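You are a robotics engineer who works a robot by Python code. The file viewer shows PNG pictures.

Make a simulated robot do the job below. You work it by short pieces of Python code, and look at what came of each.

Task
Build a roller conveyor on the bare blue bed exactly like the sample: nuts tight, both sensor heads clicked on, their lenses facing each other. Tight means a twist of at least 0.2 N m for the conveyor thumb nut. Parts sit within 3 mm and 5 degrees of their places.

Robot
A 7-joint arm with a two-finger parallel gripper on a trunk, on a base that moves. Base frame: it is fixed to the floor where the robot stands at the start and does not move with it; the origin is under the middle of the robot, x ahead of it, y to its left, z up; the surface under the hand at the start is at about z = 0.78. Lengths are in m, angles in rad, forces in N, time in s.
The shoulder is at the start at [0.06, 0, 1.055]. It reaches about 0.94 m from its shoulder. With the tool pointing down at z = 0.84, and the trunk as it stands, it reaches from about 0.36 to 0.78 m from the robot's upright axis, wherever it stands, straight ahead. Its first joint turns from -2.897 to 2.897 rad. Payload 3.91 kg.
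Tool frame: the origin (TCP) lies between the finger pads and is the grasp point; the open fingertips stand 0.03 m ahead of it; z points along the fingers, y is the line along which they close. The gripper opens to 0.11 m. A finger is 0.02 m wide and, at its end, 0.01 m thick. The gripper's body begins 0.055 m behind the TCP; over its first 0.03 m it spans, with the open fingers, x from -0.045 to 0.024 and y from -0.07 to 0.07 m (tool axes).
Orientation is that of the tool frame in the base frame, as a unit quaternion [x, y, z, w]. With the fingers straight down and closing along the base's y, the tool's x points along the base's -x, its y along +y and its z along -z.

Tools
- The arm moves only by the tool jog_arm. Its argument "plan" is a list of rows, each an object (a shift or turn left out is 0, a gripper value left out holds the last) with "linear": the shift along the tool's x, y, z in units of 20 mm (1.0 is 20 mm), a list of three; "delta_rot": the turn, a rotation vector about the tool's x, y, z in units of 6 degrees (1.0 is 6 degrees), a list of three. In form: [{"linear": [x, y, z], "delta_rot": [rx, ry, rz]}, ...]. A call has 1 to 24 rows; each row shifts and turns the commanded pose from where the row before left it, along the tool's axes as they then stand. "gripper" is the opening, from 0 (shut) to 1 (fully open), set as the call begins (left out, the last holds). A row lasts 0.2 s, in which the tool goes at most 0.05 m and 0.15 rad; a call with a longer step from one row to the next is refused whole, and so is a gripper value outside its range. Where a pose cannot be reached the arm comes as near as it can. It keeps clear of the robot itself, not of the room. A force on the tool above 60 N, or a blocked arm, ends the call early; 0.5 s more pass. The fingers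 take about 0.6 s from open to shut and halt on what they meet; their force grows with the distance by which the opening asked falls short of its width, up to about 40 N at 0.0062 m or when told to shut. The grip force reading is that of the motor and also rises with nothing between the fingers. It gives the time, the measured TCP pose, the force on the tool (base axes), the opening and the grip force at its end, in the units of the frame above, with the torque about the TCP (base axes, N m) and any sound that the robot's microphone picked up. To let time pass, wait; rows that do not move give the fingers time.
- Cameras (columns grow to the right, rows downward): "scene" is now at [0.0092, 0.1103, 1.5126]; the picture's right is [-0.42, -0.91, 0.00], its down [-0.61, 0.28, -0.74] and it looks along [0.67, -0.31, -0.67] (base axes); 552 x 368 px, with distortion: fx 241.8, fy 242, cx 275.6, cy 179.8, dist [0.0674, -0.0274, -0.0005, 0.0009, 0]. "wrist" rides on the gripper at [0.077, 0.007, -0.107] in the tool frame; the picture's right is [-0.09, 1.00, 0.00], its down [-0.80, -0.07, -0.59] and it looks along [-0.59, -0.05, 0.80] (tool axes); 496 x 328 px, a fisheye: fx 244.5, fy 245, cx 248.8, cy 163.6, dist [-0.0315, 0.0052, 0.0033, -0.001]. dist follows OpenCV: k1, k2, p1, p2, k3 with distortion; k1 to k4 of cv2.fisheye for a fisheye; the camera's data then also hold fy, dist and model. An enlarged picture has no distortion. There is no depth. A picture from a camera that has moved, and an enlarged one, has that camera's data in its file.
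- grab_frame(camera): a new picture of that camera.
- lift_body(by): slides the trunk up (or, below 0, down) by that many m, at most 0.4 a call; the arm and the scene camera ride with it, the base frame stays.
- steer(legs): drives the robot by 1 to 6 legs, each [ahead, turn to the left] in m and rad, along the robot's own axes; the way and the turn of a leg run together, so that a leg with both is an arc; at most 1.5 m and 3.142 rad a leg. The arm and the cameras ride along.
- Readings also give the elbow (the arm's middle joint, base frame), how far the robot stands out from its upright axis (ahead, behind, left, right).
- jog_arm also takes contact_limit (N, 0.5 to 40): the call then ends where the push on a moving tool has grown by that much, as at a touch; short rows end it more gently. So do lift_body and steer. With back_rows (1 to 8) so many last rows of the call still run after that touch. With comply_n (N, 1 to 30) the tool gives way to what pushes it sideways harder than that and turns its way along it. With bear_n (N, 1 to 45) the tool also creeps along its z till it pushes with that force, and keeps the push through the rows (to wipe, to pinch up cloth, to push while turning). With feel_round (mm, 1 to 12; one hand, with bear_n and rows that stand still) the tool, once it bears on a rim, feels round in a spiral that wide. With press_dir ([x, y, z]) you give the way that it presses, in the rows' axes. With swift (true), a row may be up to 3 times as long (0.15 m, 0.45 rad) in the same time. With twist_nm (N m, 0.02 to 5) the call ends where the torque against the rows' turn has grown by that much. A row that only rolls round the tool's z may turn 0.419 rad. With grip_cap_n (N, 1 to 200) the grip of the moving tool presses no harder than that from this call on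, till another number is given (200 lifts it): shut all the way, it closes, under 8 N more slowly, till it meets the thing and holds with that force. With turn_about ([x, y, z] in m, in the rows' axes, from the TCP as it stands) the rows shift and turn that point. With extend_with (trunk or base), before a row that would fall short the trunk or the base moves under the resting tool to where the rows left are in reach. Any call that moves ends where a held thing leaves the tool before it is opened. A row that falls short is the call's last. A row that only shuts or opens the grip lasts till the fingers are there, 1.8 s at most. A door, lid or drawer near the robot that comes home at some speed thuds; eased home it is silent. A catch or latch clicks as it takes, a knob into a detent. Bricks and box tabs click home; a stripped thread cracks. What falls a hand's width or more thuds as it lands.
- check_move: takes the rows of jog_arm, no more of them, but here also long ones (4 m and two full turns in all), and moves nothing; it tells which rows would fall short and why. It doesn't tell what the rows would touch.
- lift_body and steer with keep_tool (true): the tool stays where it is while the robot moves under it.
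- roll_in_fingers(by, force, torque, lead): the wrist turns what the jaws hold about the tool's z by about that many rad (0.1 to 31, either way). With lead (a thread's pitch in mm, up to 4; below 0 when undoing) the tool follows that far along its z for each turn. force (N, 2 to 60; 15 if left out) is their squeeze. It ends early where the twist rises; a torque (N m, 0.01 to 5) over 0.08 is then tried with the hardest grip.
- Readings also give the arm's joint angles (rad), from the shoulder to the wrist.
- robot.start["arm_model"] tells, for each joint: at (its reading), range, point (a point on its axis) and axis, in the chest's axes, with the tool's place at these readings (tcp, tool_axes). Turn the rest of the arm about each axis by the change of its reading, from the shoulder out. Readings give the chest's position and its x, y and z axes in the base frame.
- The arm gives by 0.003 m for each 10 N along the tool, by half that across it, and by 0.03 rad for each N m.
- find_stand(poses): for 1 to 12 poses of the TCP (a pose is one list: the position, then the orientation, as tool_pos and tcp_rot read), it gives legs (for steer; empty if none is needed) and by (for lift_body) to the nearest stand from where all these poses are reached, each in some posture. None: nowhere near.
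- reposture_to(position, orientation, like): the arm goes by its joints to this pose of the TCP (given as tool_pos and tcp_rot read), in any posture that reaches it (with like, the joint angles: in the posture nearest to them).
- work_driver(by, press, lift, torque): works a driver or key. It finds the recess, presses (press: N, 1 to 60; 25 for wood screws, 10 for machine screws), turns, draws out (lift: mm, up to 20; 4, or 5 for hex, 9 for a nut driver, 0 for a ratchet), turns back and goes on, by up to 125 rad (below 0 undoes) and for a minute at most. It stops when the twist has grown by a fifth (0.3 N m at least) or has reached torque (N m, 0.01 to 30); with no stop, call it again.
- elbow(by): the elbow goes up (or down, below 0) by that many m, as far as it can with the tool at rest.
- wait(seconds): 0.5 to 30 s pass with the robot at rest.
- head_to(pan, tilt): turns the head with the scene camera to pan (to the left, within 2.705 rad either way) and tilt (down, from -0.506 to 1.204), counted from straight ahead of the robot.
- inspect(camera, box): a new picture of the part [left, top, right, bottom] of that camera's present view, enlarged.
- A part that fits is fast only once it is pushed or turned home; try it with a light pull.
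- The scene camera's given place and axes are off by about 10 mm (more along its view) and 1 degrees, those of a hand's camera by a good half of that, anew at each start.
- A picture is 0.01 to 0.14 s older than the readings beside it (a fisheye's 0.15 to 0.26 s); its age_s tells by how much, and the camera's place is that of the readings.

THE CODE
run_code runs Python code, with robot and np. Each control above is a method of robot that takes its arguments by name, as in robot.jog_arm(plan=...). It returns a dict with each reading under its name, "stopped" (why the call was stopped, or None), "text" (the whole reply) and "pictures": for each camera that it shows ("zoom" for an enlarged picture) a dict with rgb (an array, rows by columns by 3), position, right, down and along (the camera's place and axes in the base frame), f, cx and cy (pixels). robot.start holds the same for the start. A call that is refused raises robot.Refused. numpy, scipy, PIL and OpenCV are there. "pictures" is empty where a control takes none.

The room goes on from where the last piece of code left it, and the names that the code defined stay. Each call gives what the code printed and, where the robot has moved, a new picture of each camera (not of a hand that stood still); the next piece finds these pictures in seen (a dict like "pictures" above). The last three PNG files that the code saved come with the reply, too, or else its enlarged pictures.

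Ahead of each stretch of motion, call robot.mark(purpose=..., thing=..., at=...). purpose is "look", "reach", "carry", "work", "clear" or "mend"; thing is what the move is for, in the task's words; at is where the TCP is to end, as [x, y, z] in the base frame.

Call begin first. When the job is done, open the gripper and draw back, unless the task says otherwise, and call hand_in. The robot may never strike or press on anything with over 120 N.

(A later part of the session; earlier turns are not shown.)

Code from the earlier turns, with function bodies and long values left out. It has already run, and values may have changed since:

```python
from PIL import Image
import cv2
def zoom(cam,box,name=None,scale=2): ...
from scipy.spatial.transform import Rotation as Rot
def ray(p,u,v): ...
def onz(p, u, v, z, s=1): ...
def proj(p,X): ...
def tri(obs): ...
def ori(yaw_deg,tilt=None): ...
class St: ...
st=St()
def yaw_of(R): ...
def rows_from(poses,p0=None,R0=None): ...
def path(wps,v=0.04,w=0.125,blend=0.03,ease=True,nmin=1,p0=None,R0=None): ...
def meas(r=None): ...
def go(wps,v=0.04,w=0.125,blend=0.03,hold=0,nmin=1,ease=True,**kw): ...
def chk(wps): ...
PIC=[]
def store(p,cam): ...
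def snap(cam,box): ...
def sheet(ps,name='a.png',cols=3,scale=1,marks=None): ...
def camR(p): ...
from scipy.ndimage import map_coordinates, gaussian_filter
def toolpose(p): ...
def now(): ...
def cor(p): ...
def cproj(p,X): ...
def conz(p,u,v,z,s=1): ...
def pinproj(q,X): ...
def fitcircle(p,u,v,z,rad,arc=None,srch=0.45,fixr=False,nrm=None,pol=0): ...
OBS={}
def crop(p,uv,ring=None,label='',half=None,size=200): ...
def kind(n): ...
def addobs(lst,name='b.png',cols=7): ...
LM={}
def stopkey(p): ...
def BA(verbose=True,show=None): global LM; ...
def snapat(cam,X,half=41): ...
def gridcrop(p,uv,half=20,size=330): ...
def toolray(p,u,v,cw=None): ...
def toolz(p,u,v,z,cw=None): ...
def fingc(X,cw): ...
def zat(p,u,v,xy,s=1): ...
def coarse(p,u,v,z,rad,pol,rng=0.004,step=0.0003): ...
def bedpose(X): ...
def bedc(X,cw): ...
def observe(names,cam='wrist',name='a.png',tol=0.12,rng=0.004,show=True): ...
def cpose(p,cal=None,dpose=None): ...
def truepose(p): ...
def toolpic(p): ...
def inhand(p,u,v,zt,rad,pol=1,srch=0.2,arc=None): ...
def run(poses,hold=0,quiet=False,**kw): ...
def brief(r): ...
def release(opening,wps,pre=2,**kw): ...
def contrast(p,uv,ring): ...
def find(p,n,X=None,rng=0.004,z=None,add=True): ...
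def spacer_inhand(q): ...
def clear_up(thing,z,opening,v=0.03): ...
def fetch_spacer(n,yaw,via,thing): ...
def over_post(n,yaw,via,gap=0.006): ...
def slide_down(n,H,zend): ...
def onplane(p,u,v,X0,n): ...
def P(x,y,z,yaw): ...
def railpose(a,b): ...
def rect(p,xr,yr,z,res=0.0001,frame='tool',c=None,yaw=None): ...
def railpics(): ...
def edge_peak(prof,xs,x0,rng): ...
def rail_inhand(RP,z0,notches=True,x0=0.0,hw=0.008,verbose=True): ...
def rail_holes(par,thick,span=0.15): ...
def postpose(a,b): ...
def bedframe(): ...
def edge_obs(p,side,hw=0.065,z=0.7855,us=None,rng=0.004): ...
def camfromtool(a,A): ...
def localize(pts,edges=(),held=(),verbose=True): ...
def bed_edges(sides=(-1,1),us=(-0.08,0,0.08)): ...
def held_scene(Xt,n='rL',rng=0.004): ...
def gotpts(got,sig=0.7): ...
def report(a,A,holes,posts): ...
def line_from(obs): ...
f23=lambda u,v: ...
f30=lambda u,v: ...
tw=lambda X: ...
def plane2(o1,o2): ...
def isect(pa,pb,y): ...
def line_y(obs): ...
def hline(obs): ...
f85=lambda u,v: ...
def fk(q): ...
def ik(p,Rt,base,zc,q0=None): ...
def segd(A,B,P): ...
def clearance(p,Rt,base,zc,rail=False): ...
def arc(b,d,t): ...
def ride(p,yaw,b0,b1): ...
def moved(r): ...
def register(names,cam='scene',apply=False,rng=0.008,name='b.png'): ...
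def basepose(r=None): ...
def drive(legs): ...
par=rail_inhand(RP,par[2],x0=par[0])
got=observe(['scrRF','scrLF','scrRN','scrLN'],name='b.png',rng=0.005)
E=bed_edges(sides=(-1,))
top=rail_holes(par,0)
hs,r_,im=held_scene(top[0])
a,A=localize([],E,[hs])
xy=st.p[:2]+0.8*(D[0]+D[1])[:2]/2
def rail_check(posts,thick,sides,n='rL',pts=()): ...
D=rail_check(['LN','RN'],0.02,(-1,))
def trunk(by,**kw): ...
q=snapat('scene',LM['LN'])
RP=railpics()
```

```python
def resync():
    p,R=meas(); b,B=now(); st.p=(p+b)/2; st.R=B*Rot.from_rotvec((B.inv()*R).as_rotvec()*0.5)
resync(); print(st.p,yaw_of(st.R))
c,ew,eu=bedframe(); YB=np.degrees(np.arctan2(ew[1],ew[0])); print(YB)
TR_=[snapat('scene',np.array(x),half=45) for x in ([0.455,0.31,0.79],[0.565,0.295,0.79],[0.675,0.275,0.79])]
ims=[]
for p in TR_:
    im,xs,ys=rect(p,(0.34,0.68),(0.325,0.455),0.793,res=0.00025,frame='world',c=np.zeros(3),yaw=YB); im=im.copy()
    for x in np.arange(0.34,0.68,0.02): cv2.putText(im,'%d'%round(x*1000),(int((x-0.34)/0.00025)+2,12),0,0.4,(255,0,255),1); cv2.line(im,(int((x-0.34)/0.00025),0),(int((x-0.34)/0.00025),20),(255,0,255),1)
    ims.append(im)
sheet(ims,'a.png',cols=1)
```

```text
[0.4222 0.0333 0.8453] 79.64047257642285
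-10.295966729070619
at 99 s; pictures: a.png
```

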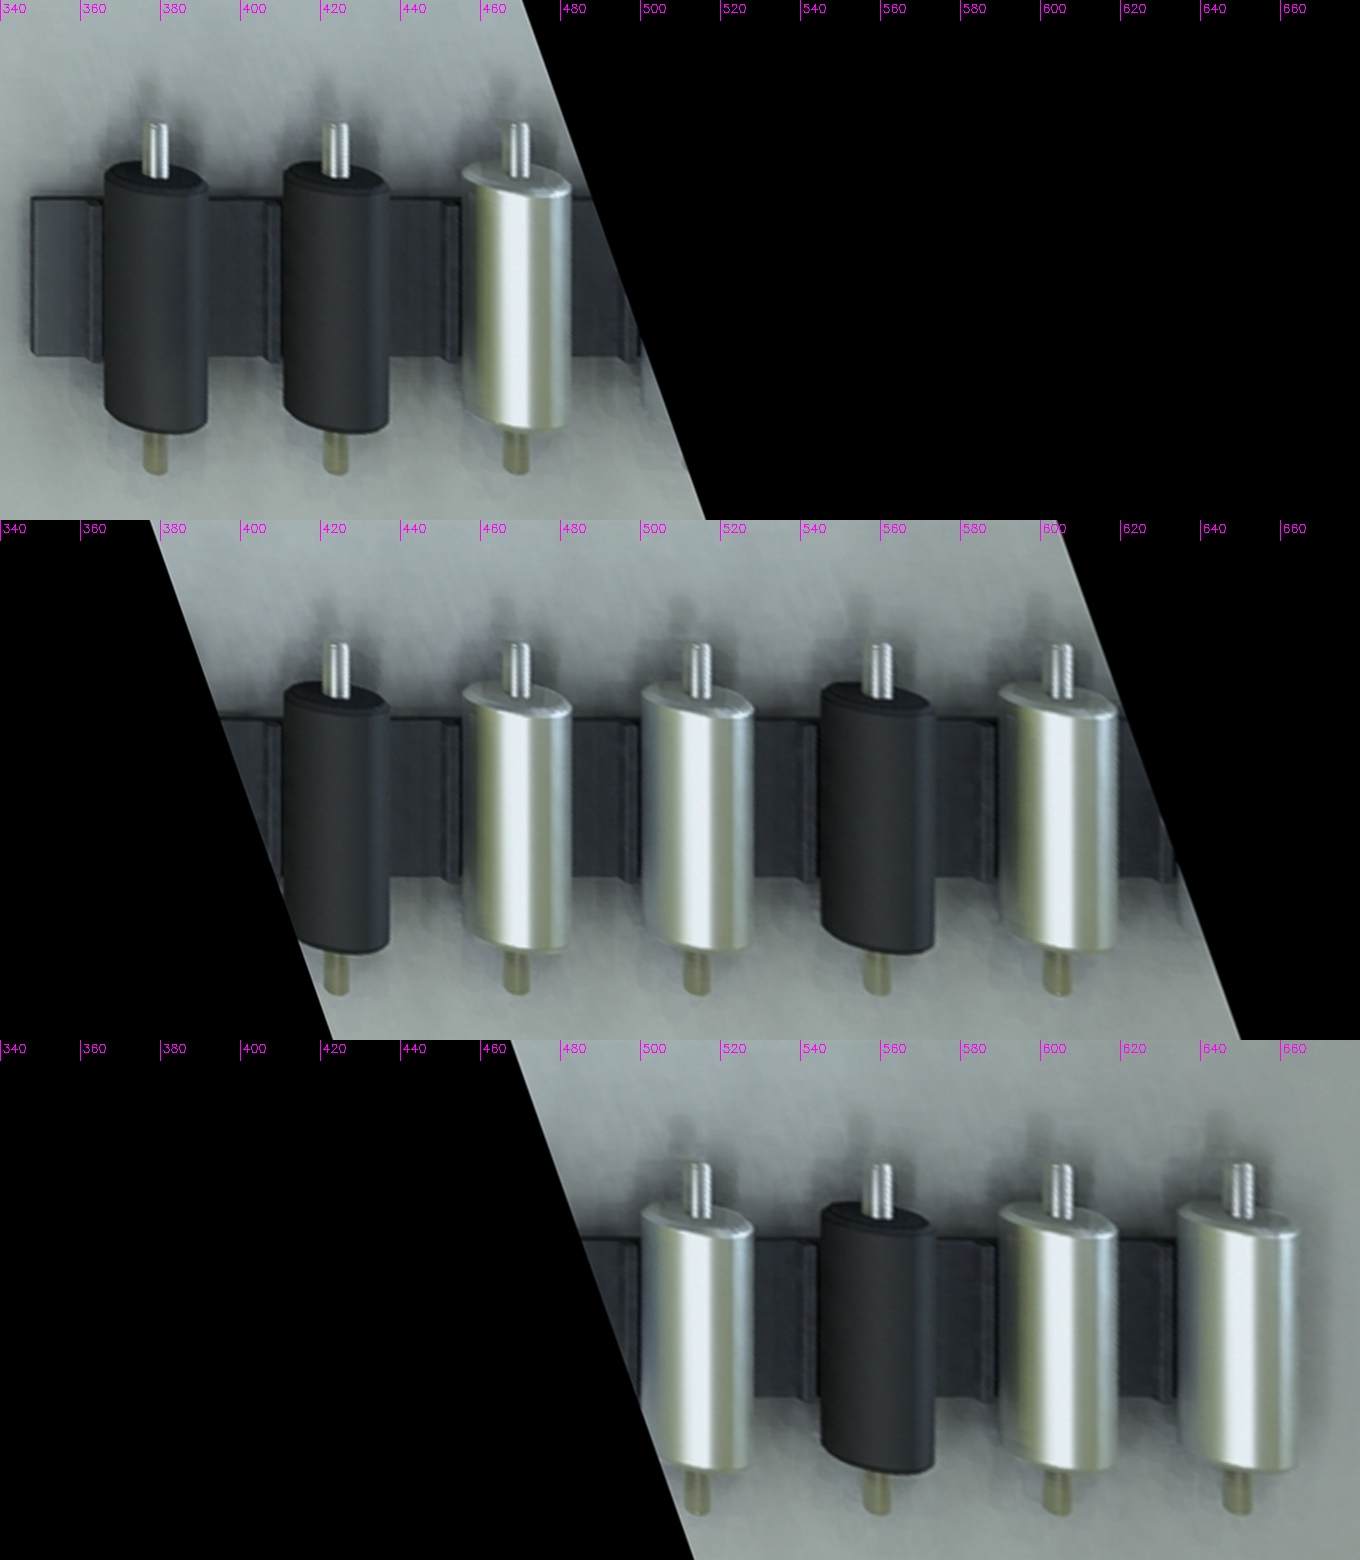

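```python
def W3(w,u,z): return w*ew+u*eu+np.array([0,0,z])
def ctri(obs): return tri([(cor(o[0]),)+tuple(o[1:]) for o in obs])
for k,(w,uv) in enumerate([(0.4240,(801,501)),(0.4692,(684,699)),(0.5143,(581,874))]):
    s=cproj(TR_[1],W3(w,0.3565,0.793)); X,e=ctri([(TR_[1],s[0],s[1]),(PIC[6],uv[0],uv[1],2)]); print(tw(X),X@ew,X@eu,X[2],e)
for z in (0.790,0.7925,0.795):
    im,xs,ys=rect(PIC[6],(0.40,0.54),(0.335,0.455),z,res=0.00025,frame='world',c=np.zeros(3),yaw=YB); Image.fromarray(im).save('r%d.png'%round(z*1e4))
```

```text
[0.424 0.357 0.793] 0.4241664046087435 0.3565950589963233 0.7930618728860823 [0.0002, 0.0002]
[0.469 0.356 0.794] 0.4689011300071104 0.35632277775434684 0.7938025000308014 [0.0001, 0.0001]
[0.514 0.356 0.794] 0.5139085821388257 0.35626800044973467 0.7942050709343232 [0.0003, 0.0003]
at 99 s; pictures: r7900.png, r7925.png, r7950.png
```

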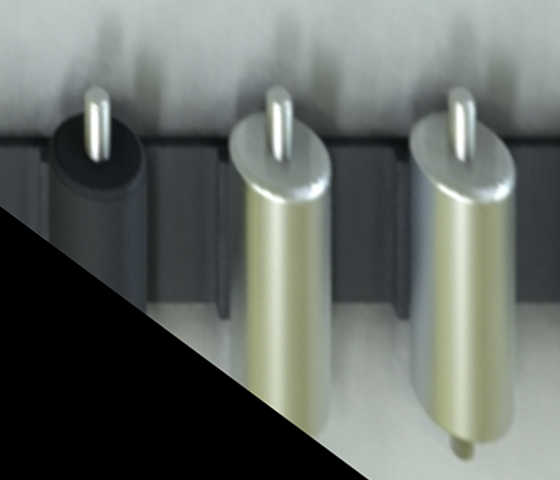

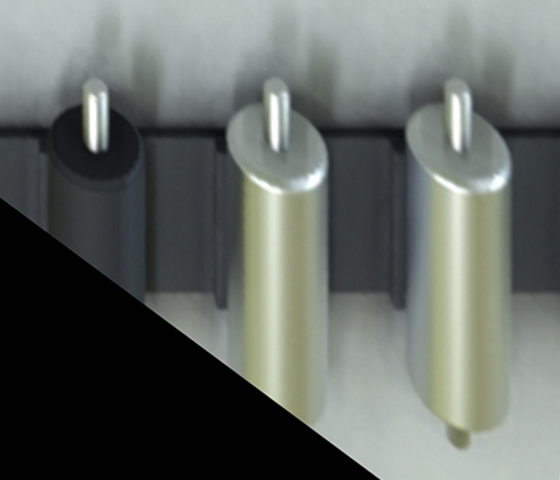

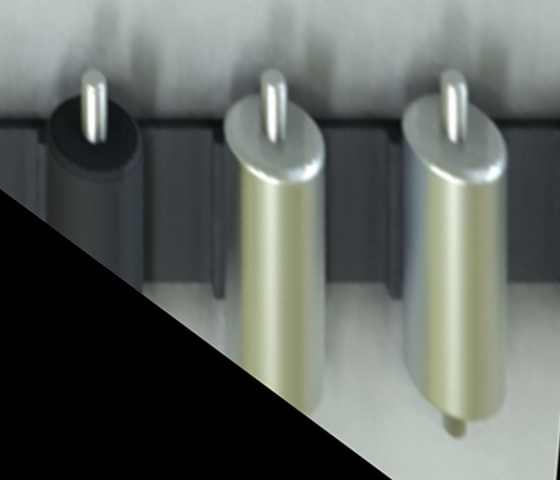

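```python
RW=[0.3787+0.045*i for i in range(7)]; RU=0.3993; RZ=0.7935
robot.mark(purpose='clear',thing='second red rail',at=[0.4222,0.0333,0.91])
release(0.30,[(np.r_[st.p[:2],0.895],None)],v=0.03)
X=W3(RW[2],RU,0.8185); robot.mark(purpose='reach',thing='steel roller for notch 1',at=[float(x) for x in X])
ps=path([(W3(0.42,0.16,0.92),ori(YB+90)),(W3(RW[2],RU-0.02,0.915),None),(W3(RW[2],RU,0.8685),None)],v=0.035,blend=0.04)
run(ps,hold=2); print(st.last['joint angles'])
def rollpic(): return snap('wrist',[185,60,315,215])
q=rollpic(); b,B=now(); zt=b[2]-RZ
def gridrect(p,zt,xr=(-0.05,0.05),yr=(-0.022,0.022),res=0.0001):
    im,xs,ys=rect(p,xr,yr,zt,res=res); im=im.copy()
    for x in np.arange(xr[0],xr[1],0.005):
        i=int(round((x-xr[0])/res)); cv2.line(im,(i,0),(i,10),(255,0,255),1); cv2.putText(im,'%d'%round(x*1000),(i-8,24),0,0.4,(255,0,255),1)
        for y in (-0.012,0,0.012): cv2.circle(im,(i,int(round((y-yr[0])/res))),1,(255,0,0),-1)
    return im
sheet([gridrect(q,zt),q],'a.png',cols=2)
```

```text
t 100.4 p [0.4231 0.034  0.8964] yaw 79.70 err [0.9 0.7 1.4] erot [ 0.7 -1.1  1. ] F [0.2, 0.3, 0.1] T [-0.02, 0.02, 0.03] w 0.0329 gf 0.1 []
t 103.2 p [0.5337 0.3108 0.8677] yaw 79.70 err [ 1.2  1.7 -0.8] erot [ 1.3 -1.5 -0.1] F [0.0, -0.3, 0.0] T [0.0, 0.05, 0.04] w 0.0329 gf 0.0 ['mean force: [0.12, 0.32, -0.4]']
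[-0.48, 0.843, 0.321, 1.721, -0.401, 0.644, -0.442]
at 103 s; pictures: scene, wrist, a.png
```

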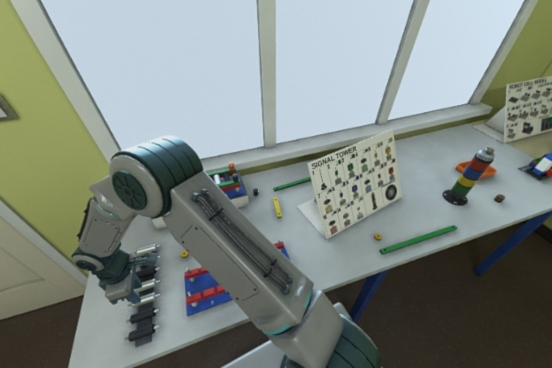

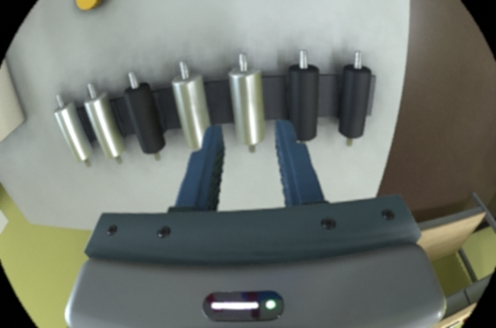

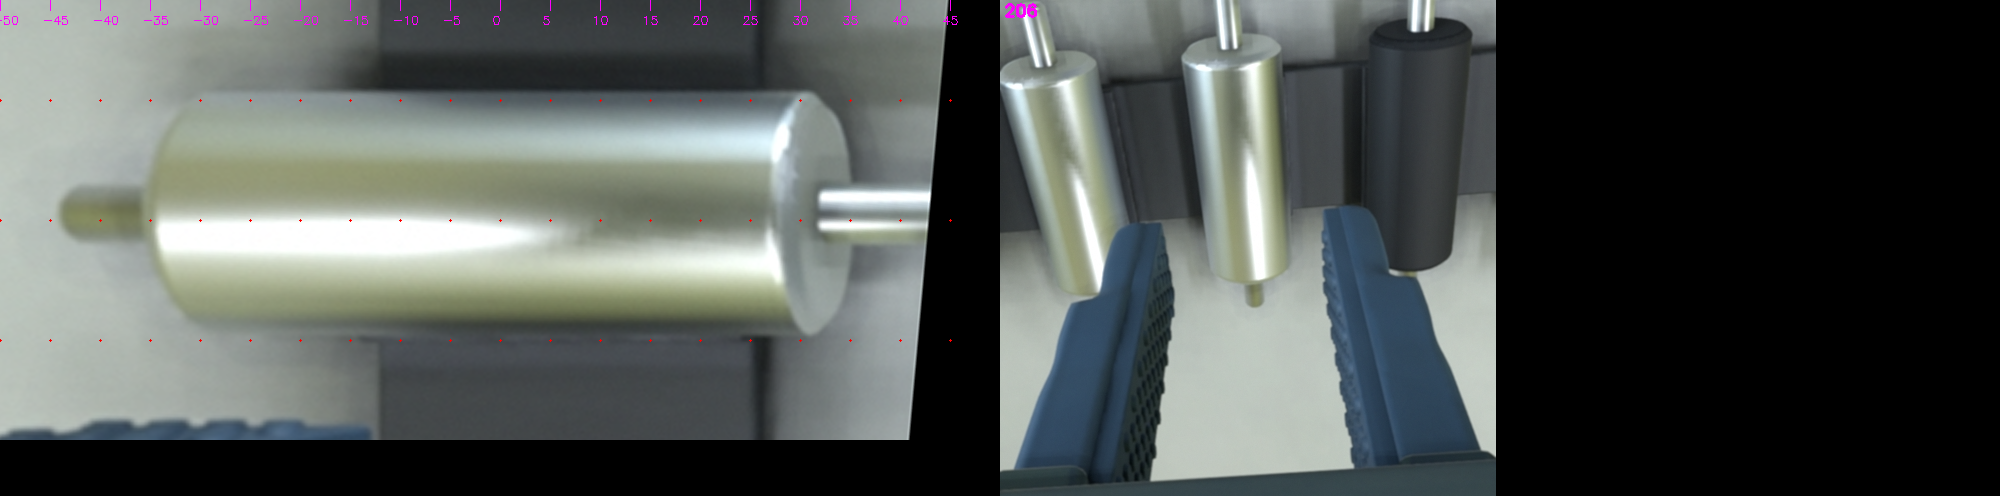

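```python
print(b)
r=trunk(-0.0495)
r=go([(st.p,None)],hold=3,gripper=0.0)
def rollpic(): return snap('wrist',[170,55,325,215])
q=rollpic(); b,B=now(); zt=b[2]-RZ; print(zt)
sheet([gridrect(q,0.025),q],'a.png',cols=2)
```

```text
[0.5337 0.3099 0.8678]
t 104.4 p [0.5336 0.3109 0.8192] yaw 79.54 err [ 1.1  1.8 -2.6] erot [ 0.   0.  -2.9] F [0.5, 0.6, -0.1] T [0.0, 0.02, 0.01] w 0.0329 gf 0.0 []
[0.0444, -0.0012, 1.0579] [0.5332 0.3091 0.8189]
t 105.6 p [0.5336 0.3111 0.8191] yaw 79.61 err [ 1.1  2.  -2.7] erot [ 0.   0.  -1.6] F [-0.4, 0.1, -0.1] T [0.03, -0.01, -0.02] w 0.0223 gf 39.8 ['mean force: [-0.14, 0.08, 0.52]']
0.025337976687274666
at 106 s; pictures: scene, wrist, a.png
```

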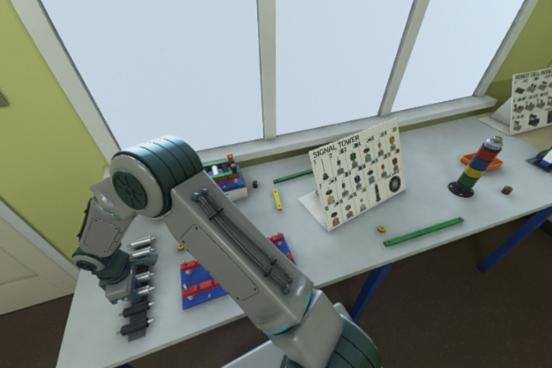

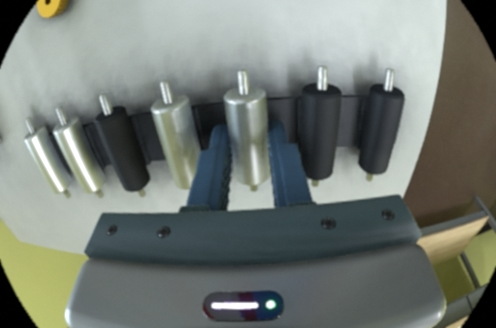

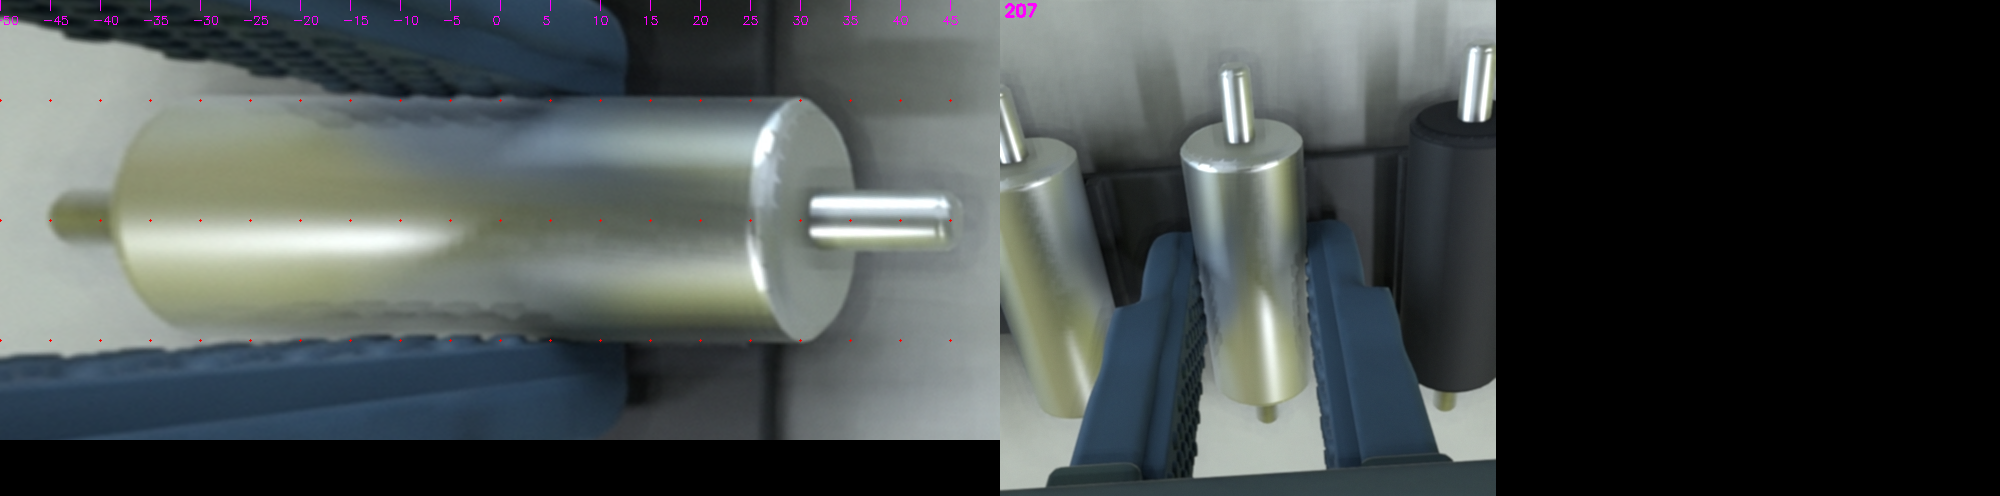

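```python
st.p=np.array([st.p[0]+0.0008,st.p[1]+0.0009,0.8190]); st.R=ori(79.62)
WC,UC=float(c@ew),float(c@eu); NU=[UC+0.12-0.04*i for i in range(7)]
def carry_roller(i,offx,name,zh=0.866):
    X=W3(WC+offx,NU[i],0.847); robot.mark(purpose='carry',thing=name+' into notch %d'%(i+1),at=[float(x) for x in X])
    ps=path([(np.r_[st.p[:2],0.87],None),(np.r_[st.p[:2]*0.9+X[:2]*0.1,0.925],ori(YB+80)),(np.r_[X[:2],0.925],ori(YB)),(np.r_[X[:2],zh+0.02],None)],v=0.035,w=0.135,blend=0.025)
    ps+=path([(np.r_[X[:2],zh],None)],v=0.008,ease=False,p0=ps[-1][0],R0=ps[-1][1])
    return run(ps,hold=2)
r=carry_roller(0,0.0018,'steel roller')
q=snap('wrist',[160,30,335,215]); b,B=now(); print(tw(b),b@ew-WC,b@eu-NU[0])
sheet([gridrect(q,b[2]-0.828,(-0.06,0.06),(-0.035,0.035),0.00012),gridrect(q,0.0245,(-0.06,0.06),(-0.035,0.035),0.00012)],'a.png',cols=1)
```

```text
t 109.9 p [0.4858 0.1431 0.865 ] yaw -10.10 err [ 2.3 -1.2 -1. ] erot [2.2 1.8 3.4] F [-0.5, -0.1, -0.6] T [0.02, -0.02, 0.02] w 0.0223 gf 40.0 ['mean force: [-0.4, 0.13, -0.26]']
[0.452 0.228 0.865] 0.0037841982964765264 -0.0003261582863609003
at 110 s; pictures: scene, wrist, a.png
```

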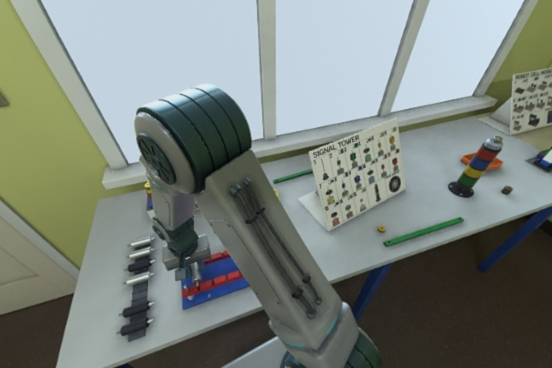

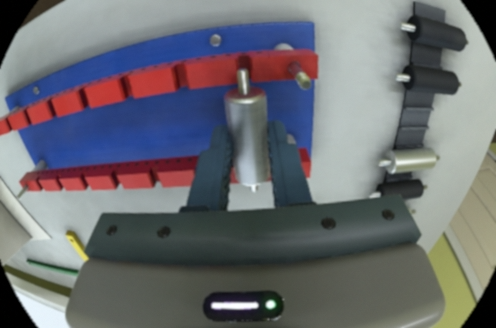

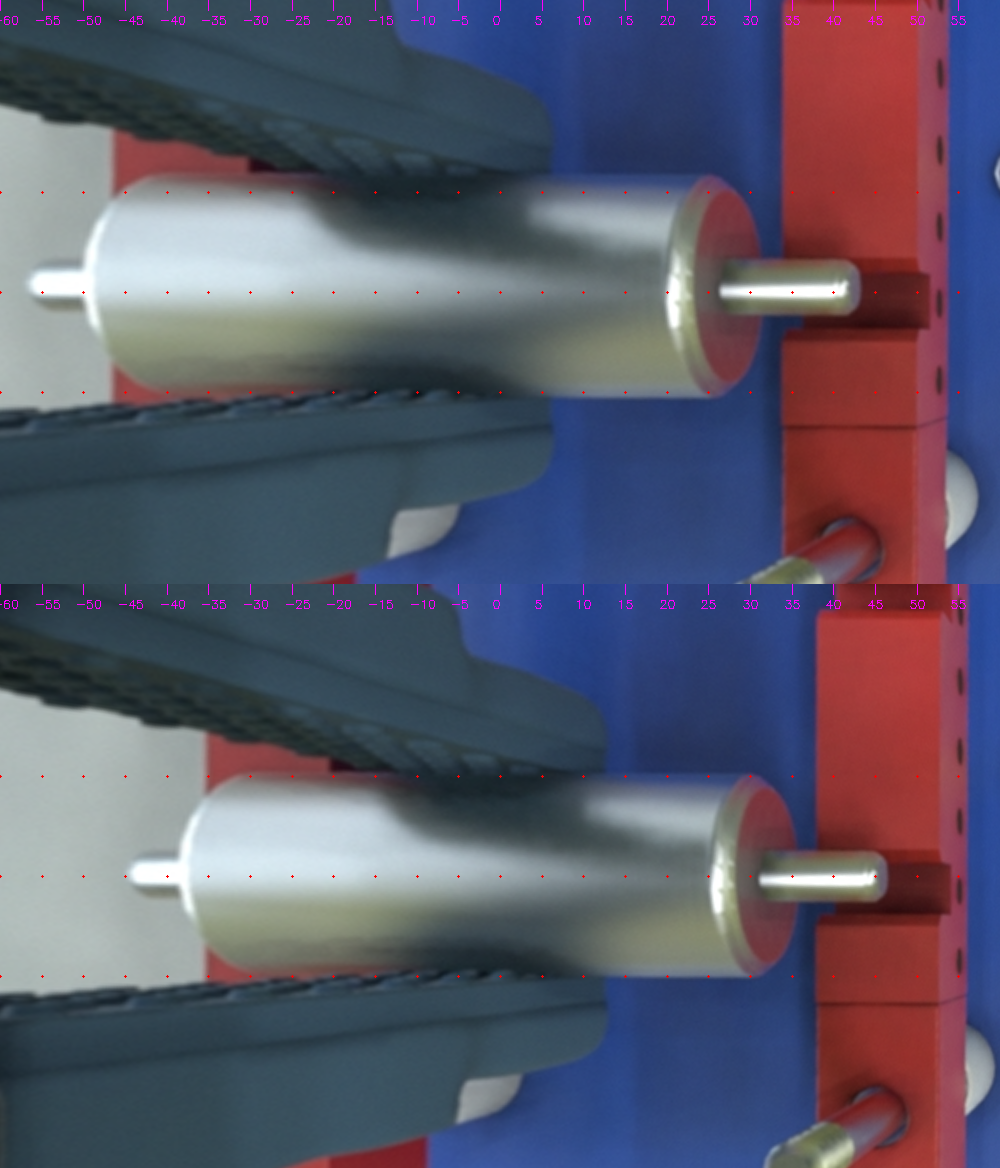

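```python
xy=st.p[:2]+st.R.apply([0,0.0006,0])[:2]
r=go([(np.r_[xy,0.842],None)],v=0.005,ease=False,contact_limit=4)
b,B=now(); print(b)
q=snap('wrist',[160,30,335,215]); sheet([q],scale=1.5)
```

```text
t 111.6 p [0.4851 0.1447 0.8476] yaw -10.10 err [ 1.5 -0.1  0.8] erot [0.  0.  3.4] F [-0.5, -1.0, 2.6] T [0.0, -0.06, -0.04] w 0.0223 gf 40.2 ["stopped in row 5: the force on the tool changed by as much as was asked; the commanded pose now lies on the row's line, as far along as the tool got"]
[0.484  0.1447 0.846 ]
at 112 s; pictures: scene, wrist, a.png
```

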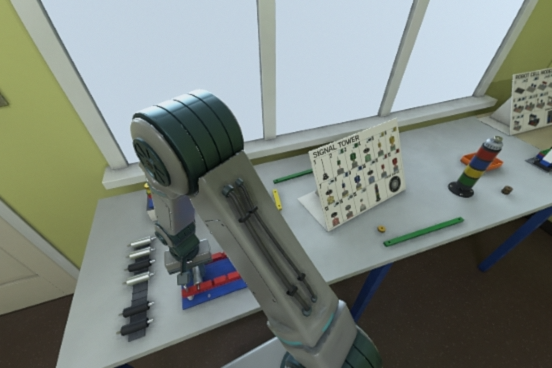

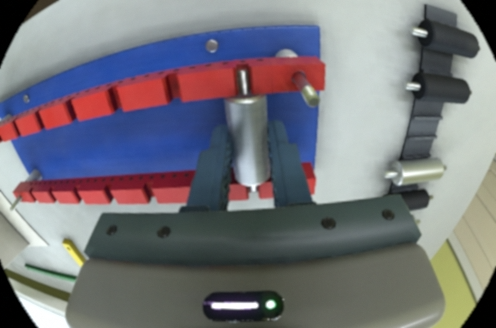

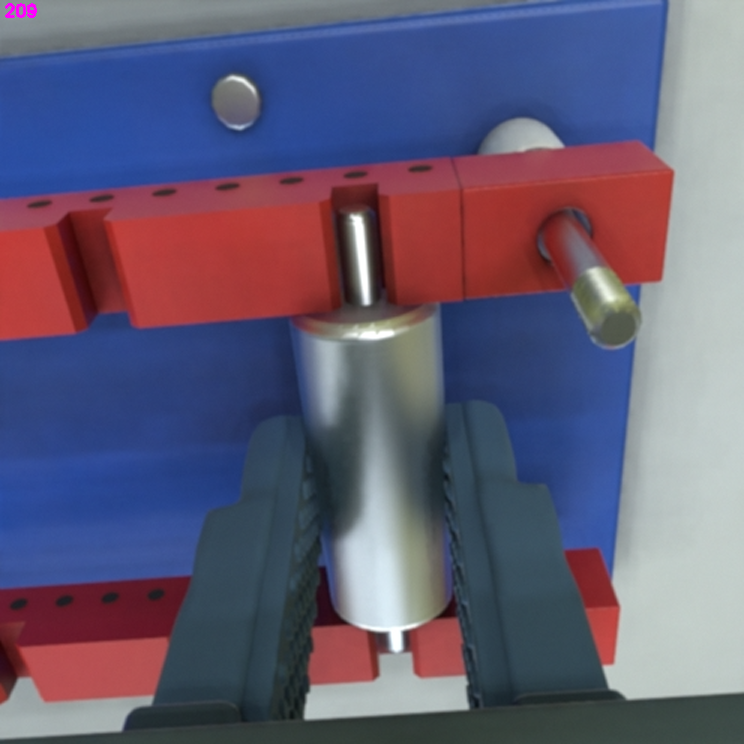

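```python
def fetch_roller(j,name,prev):
    robot.mark(purpose='clear',thing=prev,at=[float(st.p[0]),float(st.p[1]),0.89])
    release(0.26,[(np.r_[st.p[:2],0.885],None)],v=0.03,quiet=True)
    X=W3(RW[j],RU,0.8185); robot.mark(purpose='reach',thing=name,at=[float(x) for x in X]); p0=st.p.copy()
    ps=path([(np.r_[p0[:2]*0.9+X[:2]*0.1,0.915],ori(YB+10)),(np.r_[X[:2],0.91],ori(YB+90)),(np.r_[X[:2],0.845],None)],v=0.035,w=0.135,blend=0.025)
    ps+=path([(X,None)],v=0.008,ease=False,p0=ps[-1][0],R0=ps[-1][1])
    r=run(ps,gripper=0.30); assert not r['stopped'] and np.abs(r['ft_force']).max()<3
    r=go([(st.p,None)],hold=2,gripper=0.0); assert 0.020<r['gripper_width']<0.025
    b,B=now(); m=(b+meas()[0])/2; off=float(m@eu-RU); print('grip offset by reading',off,'z',m[2]-RZ); return off,m[2]-RZ
def redness(im):
    f=im.astype(float); return (f[...,0]-np.maximum(f[...,1],f[...,2]))/(f.sum(-1)+30)
def roller_check(zt):
    q=snap('wrist',[160,30,335,215]); b,B=now(); zr=(b[2]+meas()[0][2])/2-0.828
    im,xs,ys=rect(q,(0.02,0.06),(-0.0012,0.0012),zt); pr=gaussian_filter(redness(im).mean(0),1.5)
    k=np.argmin(abs(xs-0.039))
    while k<len(xs)-1 and pr[k]<0.14: k+=1
    tip=xs[k]
    im,xs,ys=rect(q,(0.02,0.06),(-0.024,-0.019),zr); pr=gaussian_filter(redness(im).mean(0),1.5)
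    m=(xs>0.0265)&(xs<0.039); inner=xs[m][np.gradient(pr)[m].argmax()]
    print('axle tip %.1f rail inner edge %.1f'%(tip*1000,inner*1000))
    sheet([gridrect(q,zr,(-0.06,0.06),(-0.028,0.028),0.00015),gridrect(q,zt,(-0.06,0.06),(-0.028,0.028),0.00015)],'a.png',cols=2)
    return (inner-0.032)-(tip-0.0444)
off,zt=fetch_roller(1,'black roller for notch 2','steel roller')
r=carry_roller(1,off,'black roller')
dx=roller_check(zt); print(dx)
```

```text
t 117.2 p [0.4887 0.3186 0.819 ] yaw 79.45 err [0.5 1.5 0.5] erot [-4.4 -1.  -4.4] F [0.6, 0.8, 0.1] T [0.01, -0.03, -0.02] w 0.0333 gf 0.0 []
t 118.2 p [0.4894 0.3163 0.8182] yaw 79.86 err [ 1.2 -0.8 -0.3] erot [-2.8  0.3  2.7] F [-0.4, 0.0, 0.7] T [0.03, 0.03, 0.01] w 0.0225 gf 39.8 ['mean force: [-0.23, 0.09, 0.18]']
grip offset by reading -7.79101716884556e-05 z 0.024118811049226863
t 122.7 p [0.4744 0.1062 0.8669] yaw -10.10 err [-0.1  0.9  0.9] erot [-1.5  6.2  3.4] F [-0.3, -0.1, -0.3] T [0.01, 0.02, 0.0] w 0.0225 gf 39.4 ['mean force: [0.24, -0.25, -1.03]']
axle tip 45.6 rail inner edge 29.8
-0.0033999999999999066
at 123 s; pictures: scene, wrist, a.png
```

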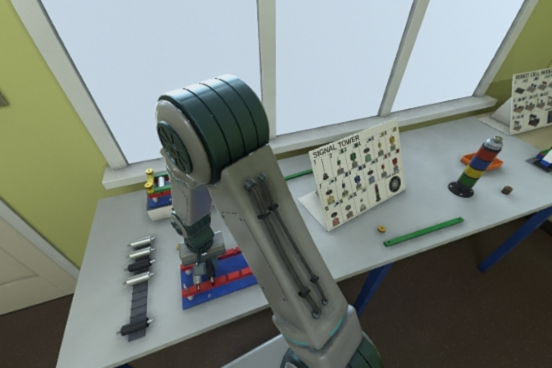

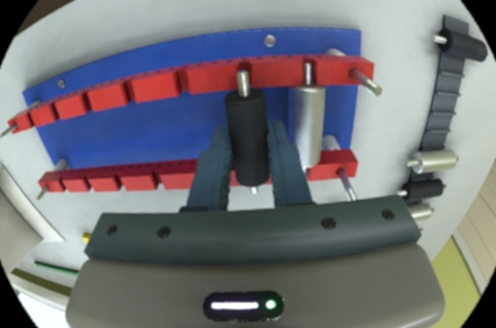

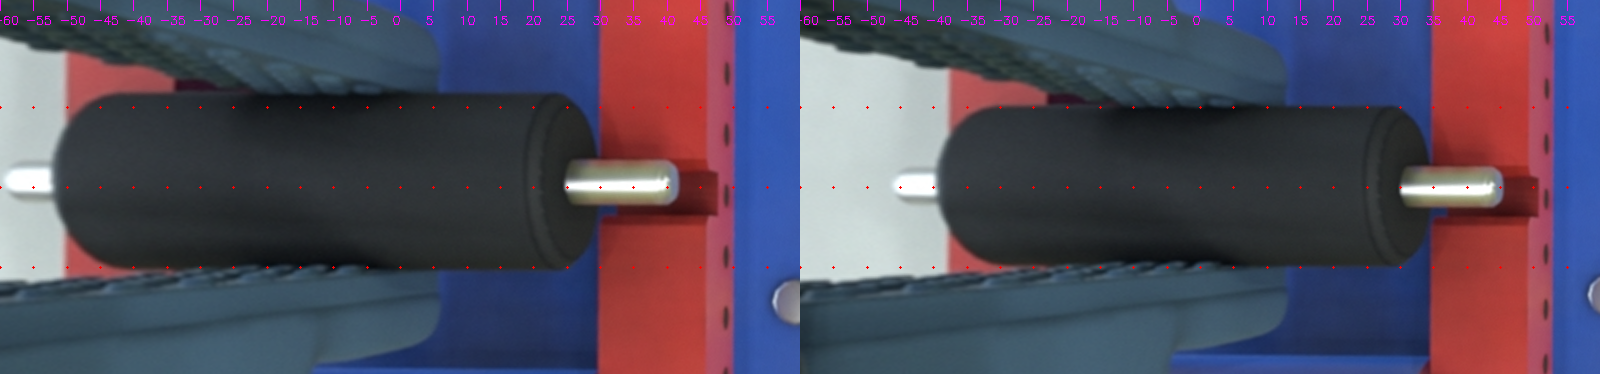

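```python
def set_roller(dx,dy=0.0005,zt=0.0245):
    xy=st.p[:2]+st.R.apply([0.85*dx,dy,0])[:2]
    r=go([(np.r_[xy,0.860],None),(np.r_[xy,0.840],None)],v=0.005,blend=0,ease=False,contact_limit=4)
    z=(now()[0][2]+meas()[0][2])/2; print('axle z',z-zt); q=snap('wrist',[160,30,335,215]); sheet([q],'b.png'); return z-zt
za=set_roller(dx,zt=zt)
assert za<0.8245
off,zt=fetch_roller(3,'steel roller for notch 3','black roller')
r=carry_roller(2,off+0.0015,'steel roller')
dx=roller_check(zt); print(dx)
```

```text
t 124.5 p [0.478  0.1061 0.8469] yaw -10.21 err [0.6 0.8 0.2] erot [0.5 6.  1.5] F [-0.7, -0.2, 1.0] T [0.01, 0.04, -0.02] w 0.0225 gf 40.0 ["stopped in row 6: the force on the tool changed by as much as was asked; the commanded pose now lies on the row's line, as far along as the tool got"]
axle z 0.8226018343558735
t 130.0 p [0.5785 0.301  0.8177] yaw 79.54 err [ 1.7 -0.1 -0.8] erot [-3.1 -2.6 -2.9] F [-0.5, 0.0, -0.8] T [-0.02, 0.01, -0.01] w 0.0334 gf 0.0 []
t 130.9 p [0.5786 0.3011 0.8175] yaw 79.54 err [ 1.8  0.  -1. ] erot [-3.1 -2.6 -2.9] F [0.2, -0.2, 0.8] T [0.02, -0.02, 0.0] w 0.0225 gf 39.9 ['mean force: [-0.03, -0.06, -0.17]']
grip offset by reading 0.001075757357800522 z 0.024230092144647553
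t 135.2 p [0.4698 0.0658 0.8653] yaw -10.10 err [-0.1  0.3 -0.7] erot [0.2 2.  3.4] F [0.5, -0.5, 0.1] T [0.02, 0.01, -0.01] w 0.0225 gf 40.3 ['mean force: [0.01, -0.28, -0.63]']
axle tip 45.8 rail inner edge 32.6
-0.0007999999999999188
at 135 s; pictures: scene, wrist, b.png, a.png
```

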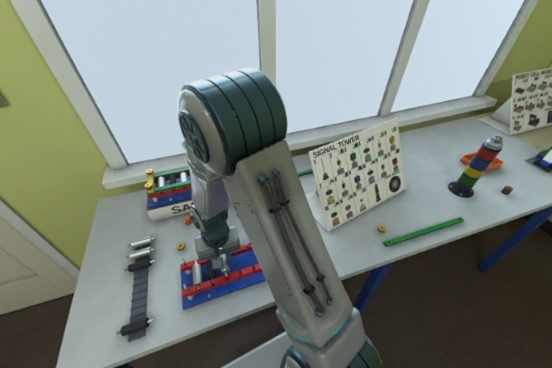

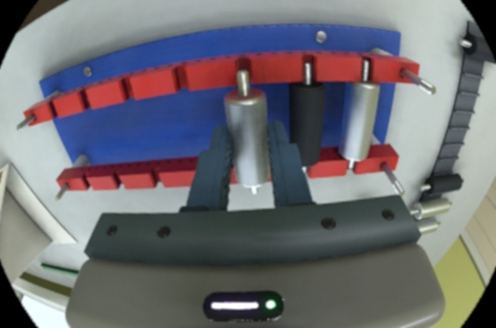

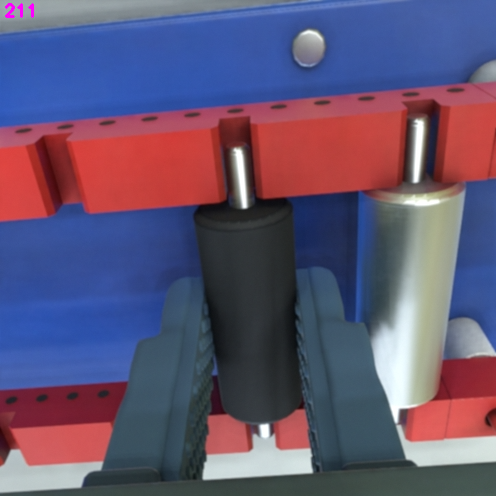

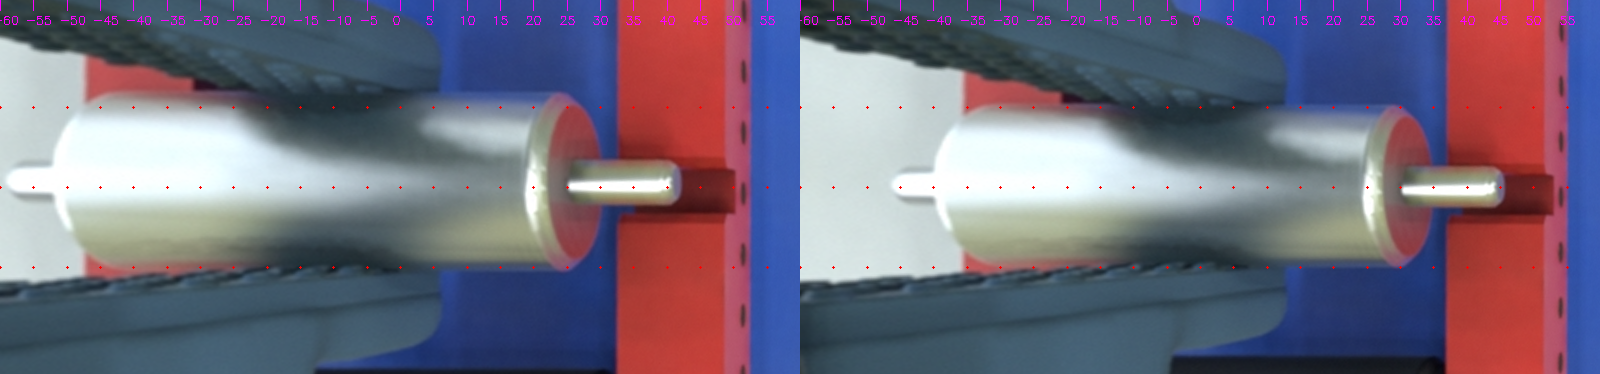

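```python
za=set_roller(dx*0.7,zt=zt,dy=0.0003)
assert za<0.8245
off,zt=fetch_roller(5,'steel roller for notch 4','steel roller')
r=carry_roller(3,off+0.0017,'steel roller')
dx=roller_check(zt); print(dx)
```

```text
t 136.9 p [0.4705 0.0659 0.8464] yaw -10.10 err [0.  0.2 0.1] erot [0.4 4.  3.4] F [0.4, -0.3, 1.4] T [0.01, 0.09, -0.02] w 0.0225 gf 39.8 ["stopped in row 6: the force on the tool changed by as much as was asked; the commanded pose now lies on the row's line, as far along as the tool got"]
axle z 0.8221184201732615
t 142.5 p [0.6665 0.2846 0.8195] yaw 79.54 err [ 1.2 -0.4  1. ] erot [ 5.9  2.3 -2.9] F [0.1, 0.4, 0.2] T [0.0, 0.01, 0.0] w 0.0335 gf 0.0 []
t 143.5 p [0.6651 0.2846 0.819 ] yaw 79.54 err [-0.2 -0.4  0.5] erot [ 5.9  2.3 -2.9] F [-0.4, 0.1, 1.1] T [0.04, -0.04, 0.04] w 0.0227 gf 39.8 ['mean force: [0.02, 0.07, 0.17]']
grip offset by reading -0.0008154666425334023 z 0.02533467909361009
t 147.8 p [0.4604 0.0261 0.8672] yaw -10.21 err [-0.7 -0.3  1.2] erot [0.2 2.  1.5] F [-0.3, -0.1, -0.9] T [0.02, -0.01, 0.0] w 0.0227 gf 40.2 ['mean force: [-0.14, 0.59, -0.67]']
axle tip 45.4 rail inner edge 30.3
-0.002699999999999904
at 148 s; pictures: scene, wrist, b.png, a.png
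```

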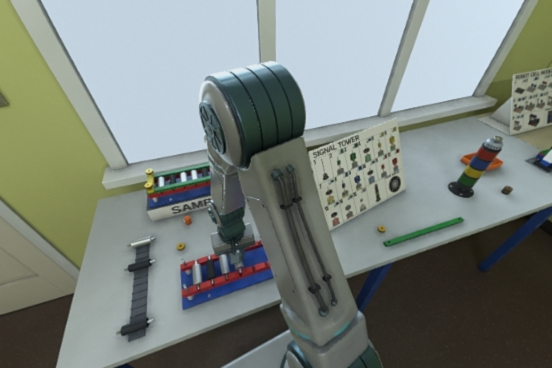

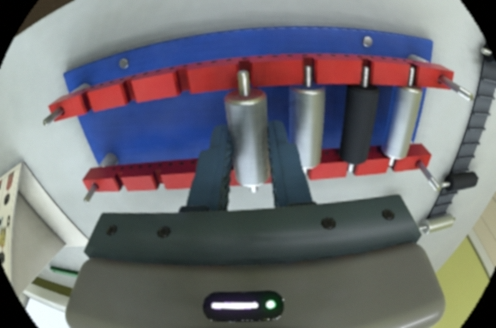

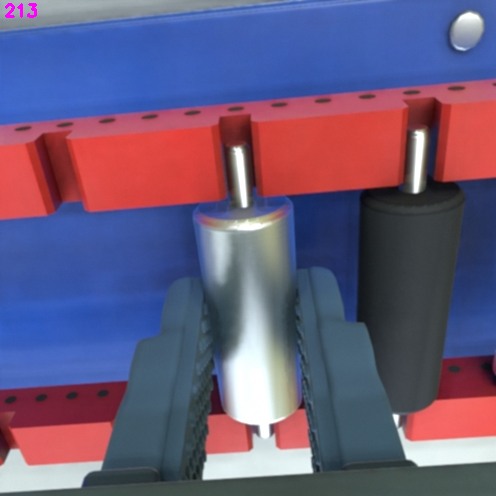

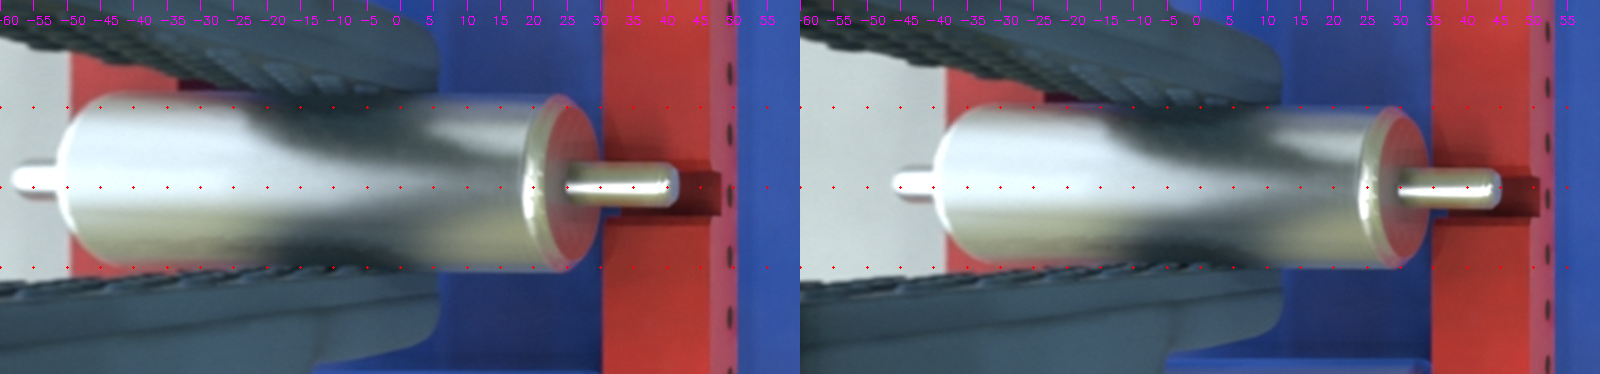

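```python
za=set_roller(dx*0.65,zt=zt,dy=0.0006)
assert za<0.8245
off,zt=fetch_roller(4,'black roller for notch 5','steel roller')
r=carry_roller(4,0.0026,'black roller')
dx=roller_check(zt); print(dx)
```

```text
t 149.6 p [0.4618 0.0274 0.8488] yaw -10.21 err [-0.9  0.6  0.5] erot [0.  0.  1.5] F [-0.4, 0.3, 1.0] T [0.0, -0.07, 0.0] w 0.0227 gf 40.2 ["stopped in row 6: the force on the tool changed by as much as was asked; the commanded pose now lies on the row's line, as far along as the tool got"]
axle z 0.8229718828384566
t 155.2 p [0.6201 0.2945 0.8158] yaw 79.77 err [-1.   1.5 -2.7] erot [3.3 5.4 1.2] F [-0.1, -0.7, 0.3] T [0.04, 0.0, -0.01] w 0.0334 gf 0.1 []
t 156.1 p [0.6205 0.2943 0.8158] yaw 79.77 err [-0.6  1.3 -2.7] erot [1.8 4.1 1.2] F [0.5, -1.0, 1.2] T [0.02, -0.01, -0.03] w 0.0248 gf 40.1 ['mean force: [0.65, -0.48, 0.64]']
grip offset by reading 0.0012118109489551165 z 0.022562866133106763
t 157.7 p [0.6201 0.2937 0.8171] yaw 79.61 err [0. 0. 0.] erot [0. 0. 0.] F [3.7, 2.5, -0.4] T [0.29, -0.01, 0.04] w 0.0248 gf 39.8 ['stops so far: 1, the hardest at 71 N', 'stopped in row 3: the force on the tool passed its limit at 71 N (the readings are from after the stop); the commanded pose is now the measured one']
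axle tip 59.9 rail inner edge 29.6
-0.017899999999999815
at 158 s; hardest force stop 71 N; pictures: scene, wrist, b.png, a.png
```

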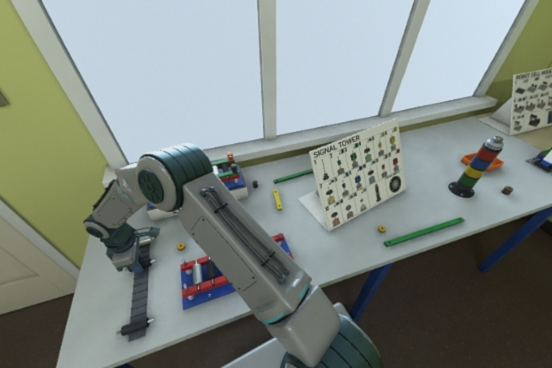

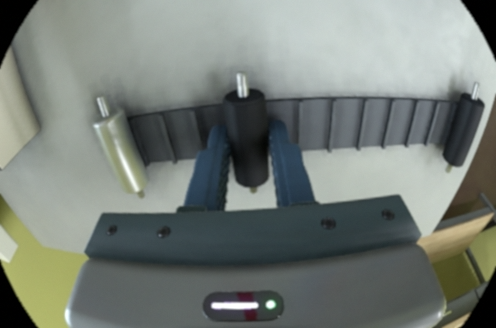

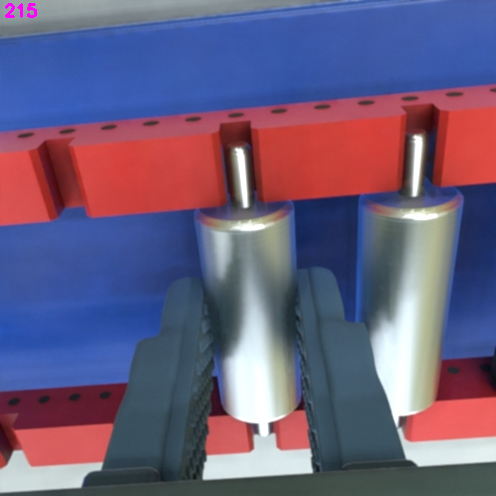

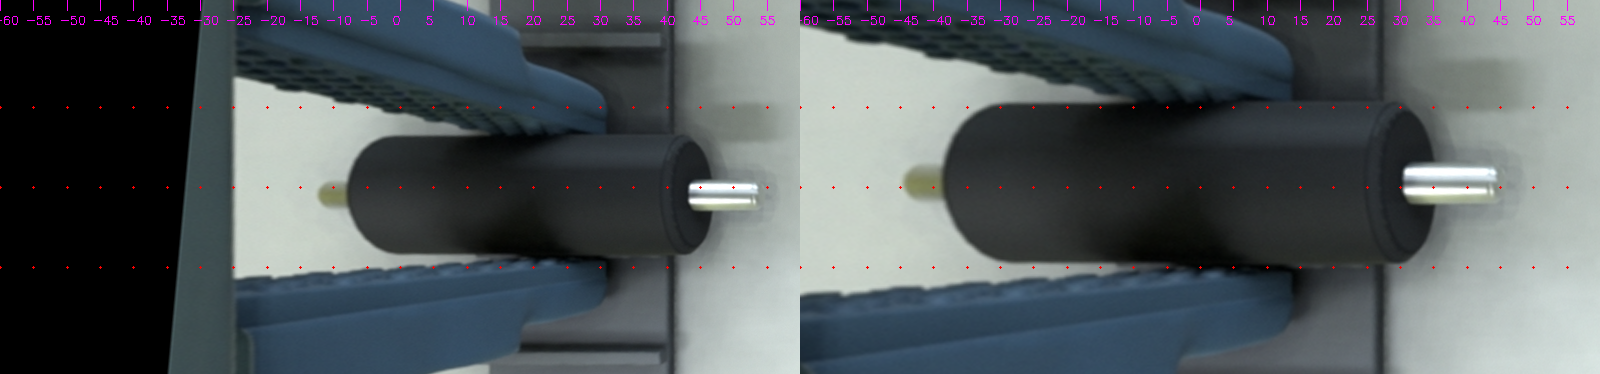

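```python
resync(); st.R=ori(yaw_of(st.R))*Rot.from_rotvec((ori(yaw_of(st.R)).inv()*st.R).as_rotvec()*0.8)
X=W3(RW[4],RU,0.8197)
robot.mark(purpose='mend',thing='black roller for notch 5, gripped anew above the tray ribs',at=[float(x) for x in X])
r=release(0.30,[(X,ori(YB+90))],pre=3,hold=1)
b,B=now(); print(b,tw(b))
q=rollpic(); sheet([gridrect(q,b[2]-RZ),q],'a.png',cols=2)
```

```text
t 159.1 p [0.6224 0.2902 0.8208] yaw 79.70 err [ 1.3 -2.8  1.1] erot [-2.3  5.9 -0.1] F [0.3, -0.2, 0.2] T [-0.01, 0.03, 0.0] w 0.0327 gf 0.1 ['stops so far: 1, the hardest at 71 N']
[0.6223 0.2929 0.8217] [0.56  0.399 0.822]
at 159 s; pictures: scene, wrist, a.png
```

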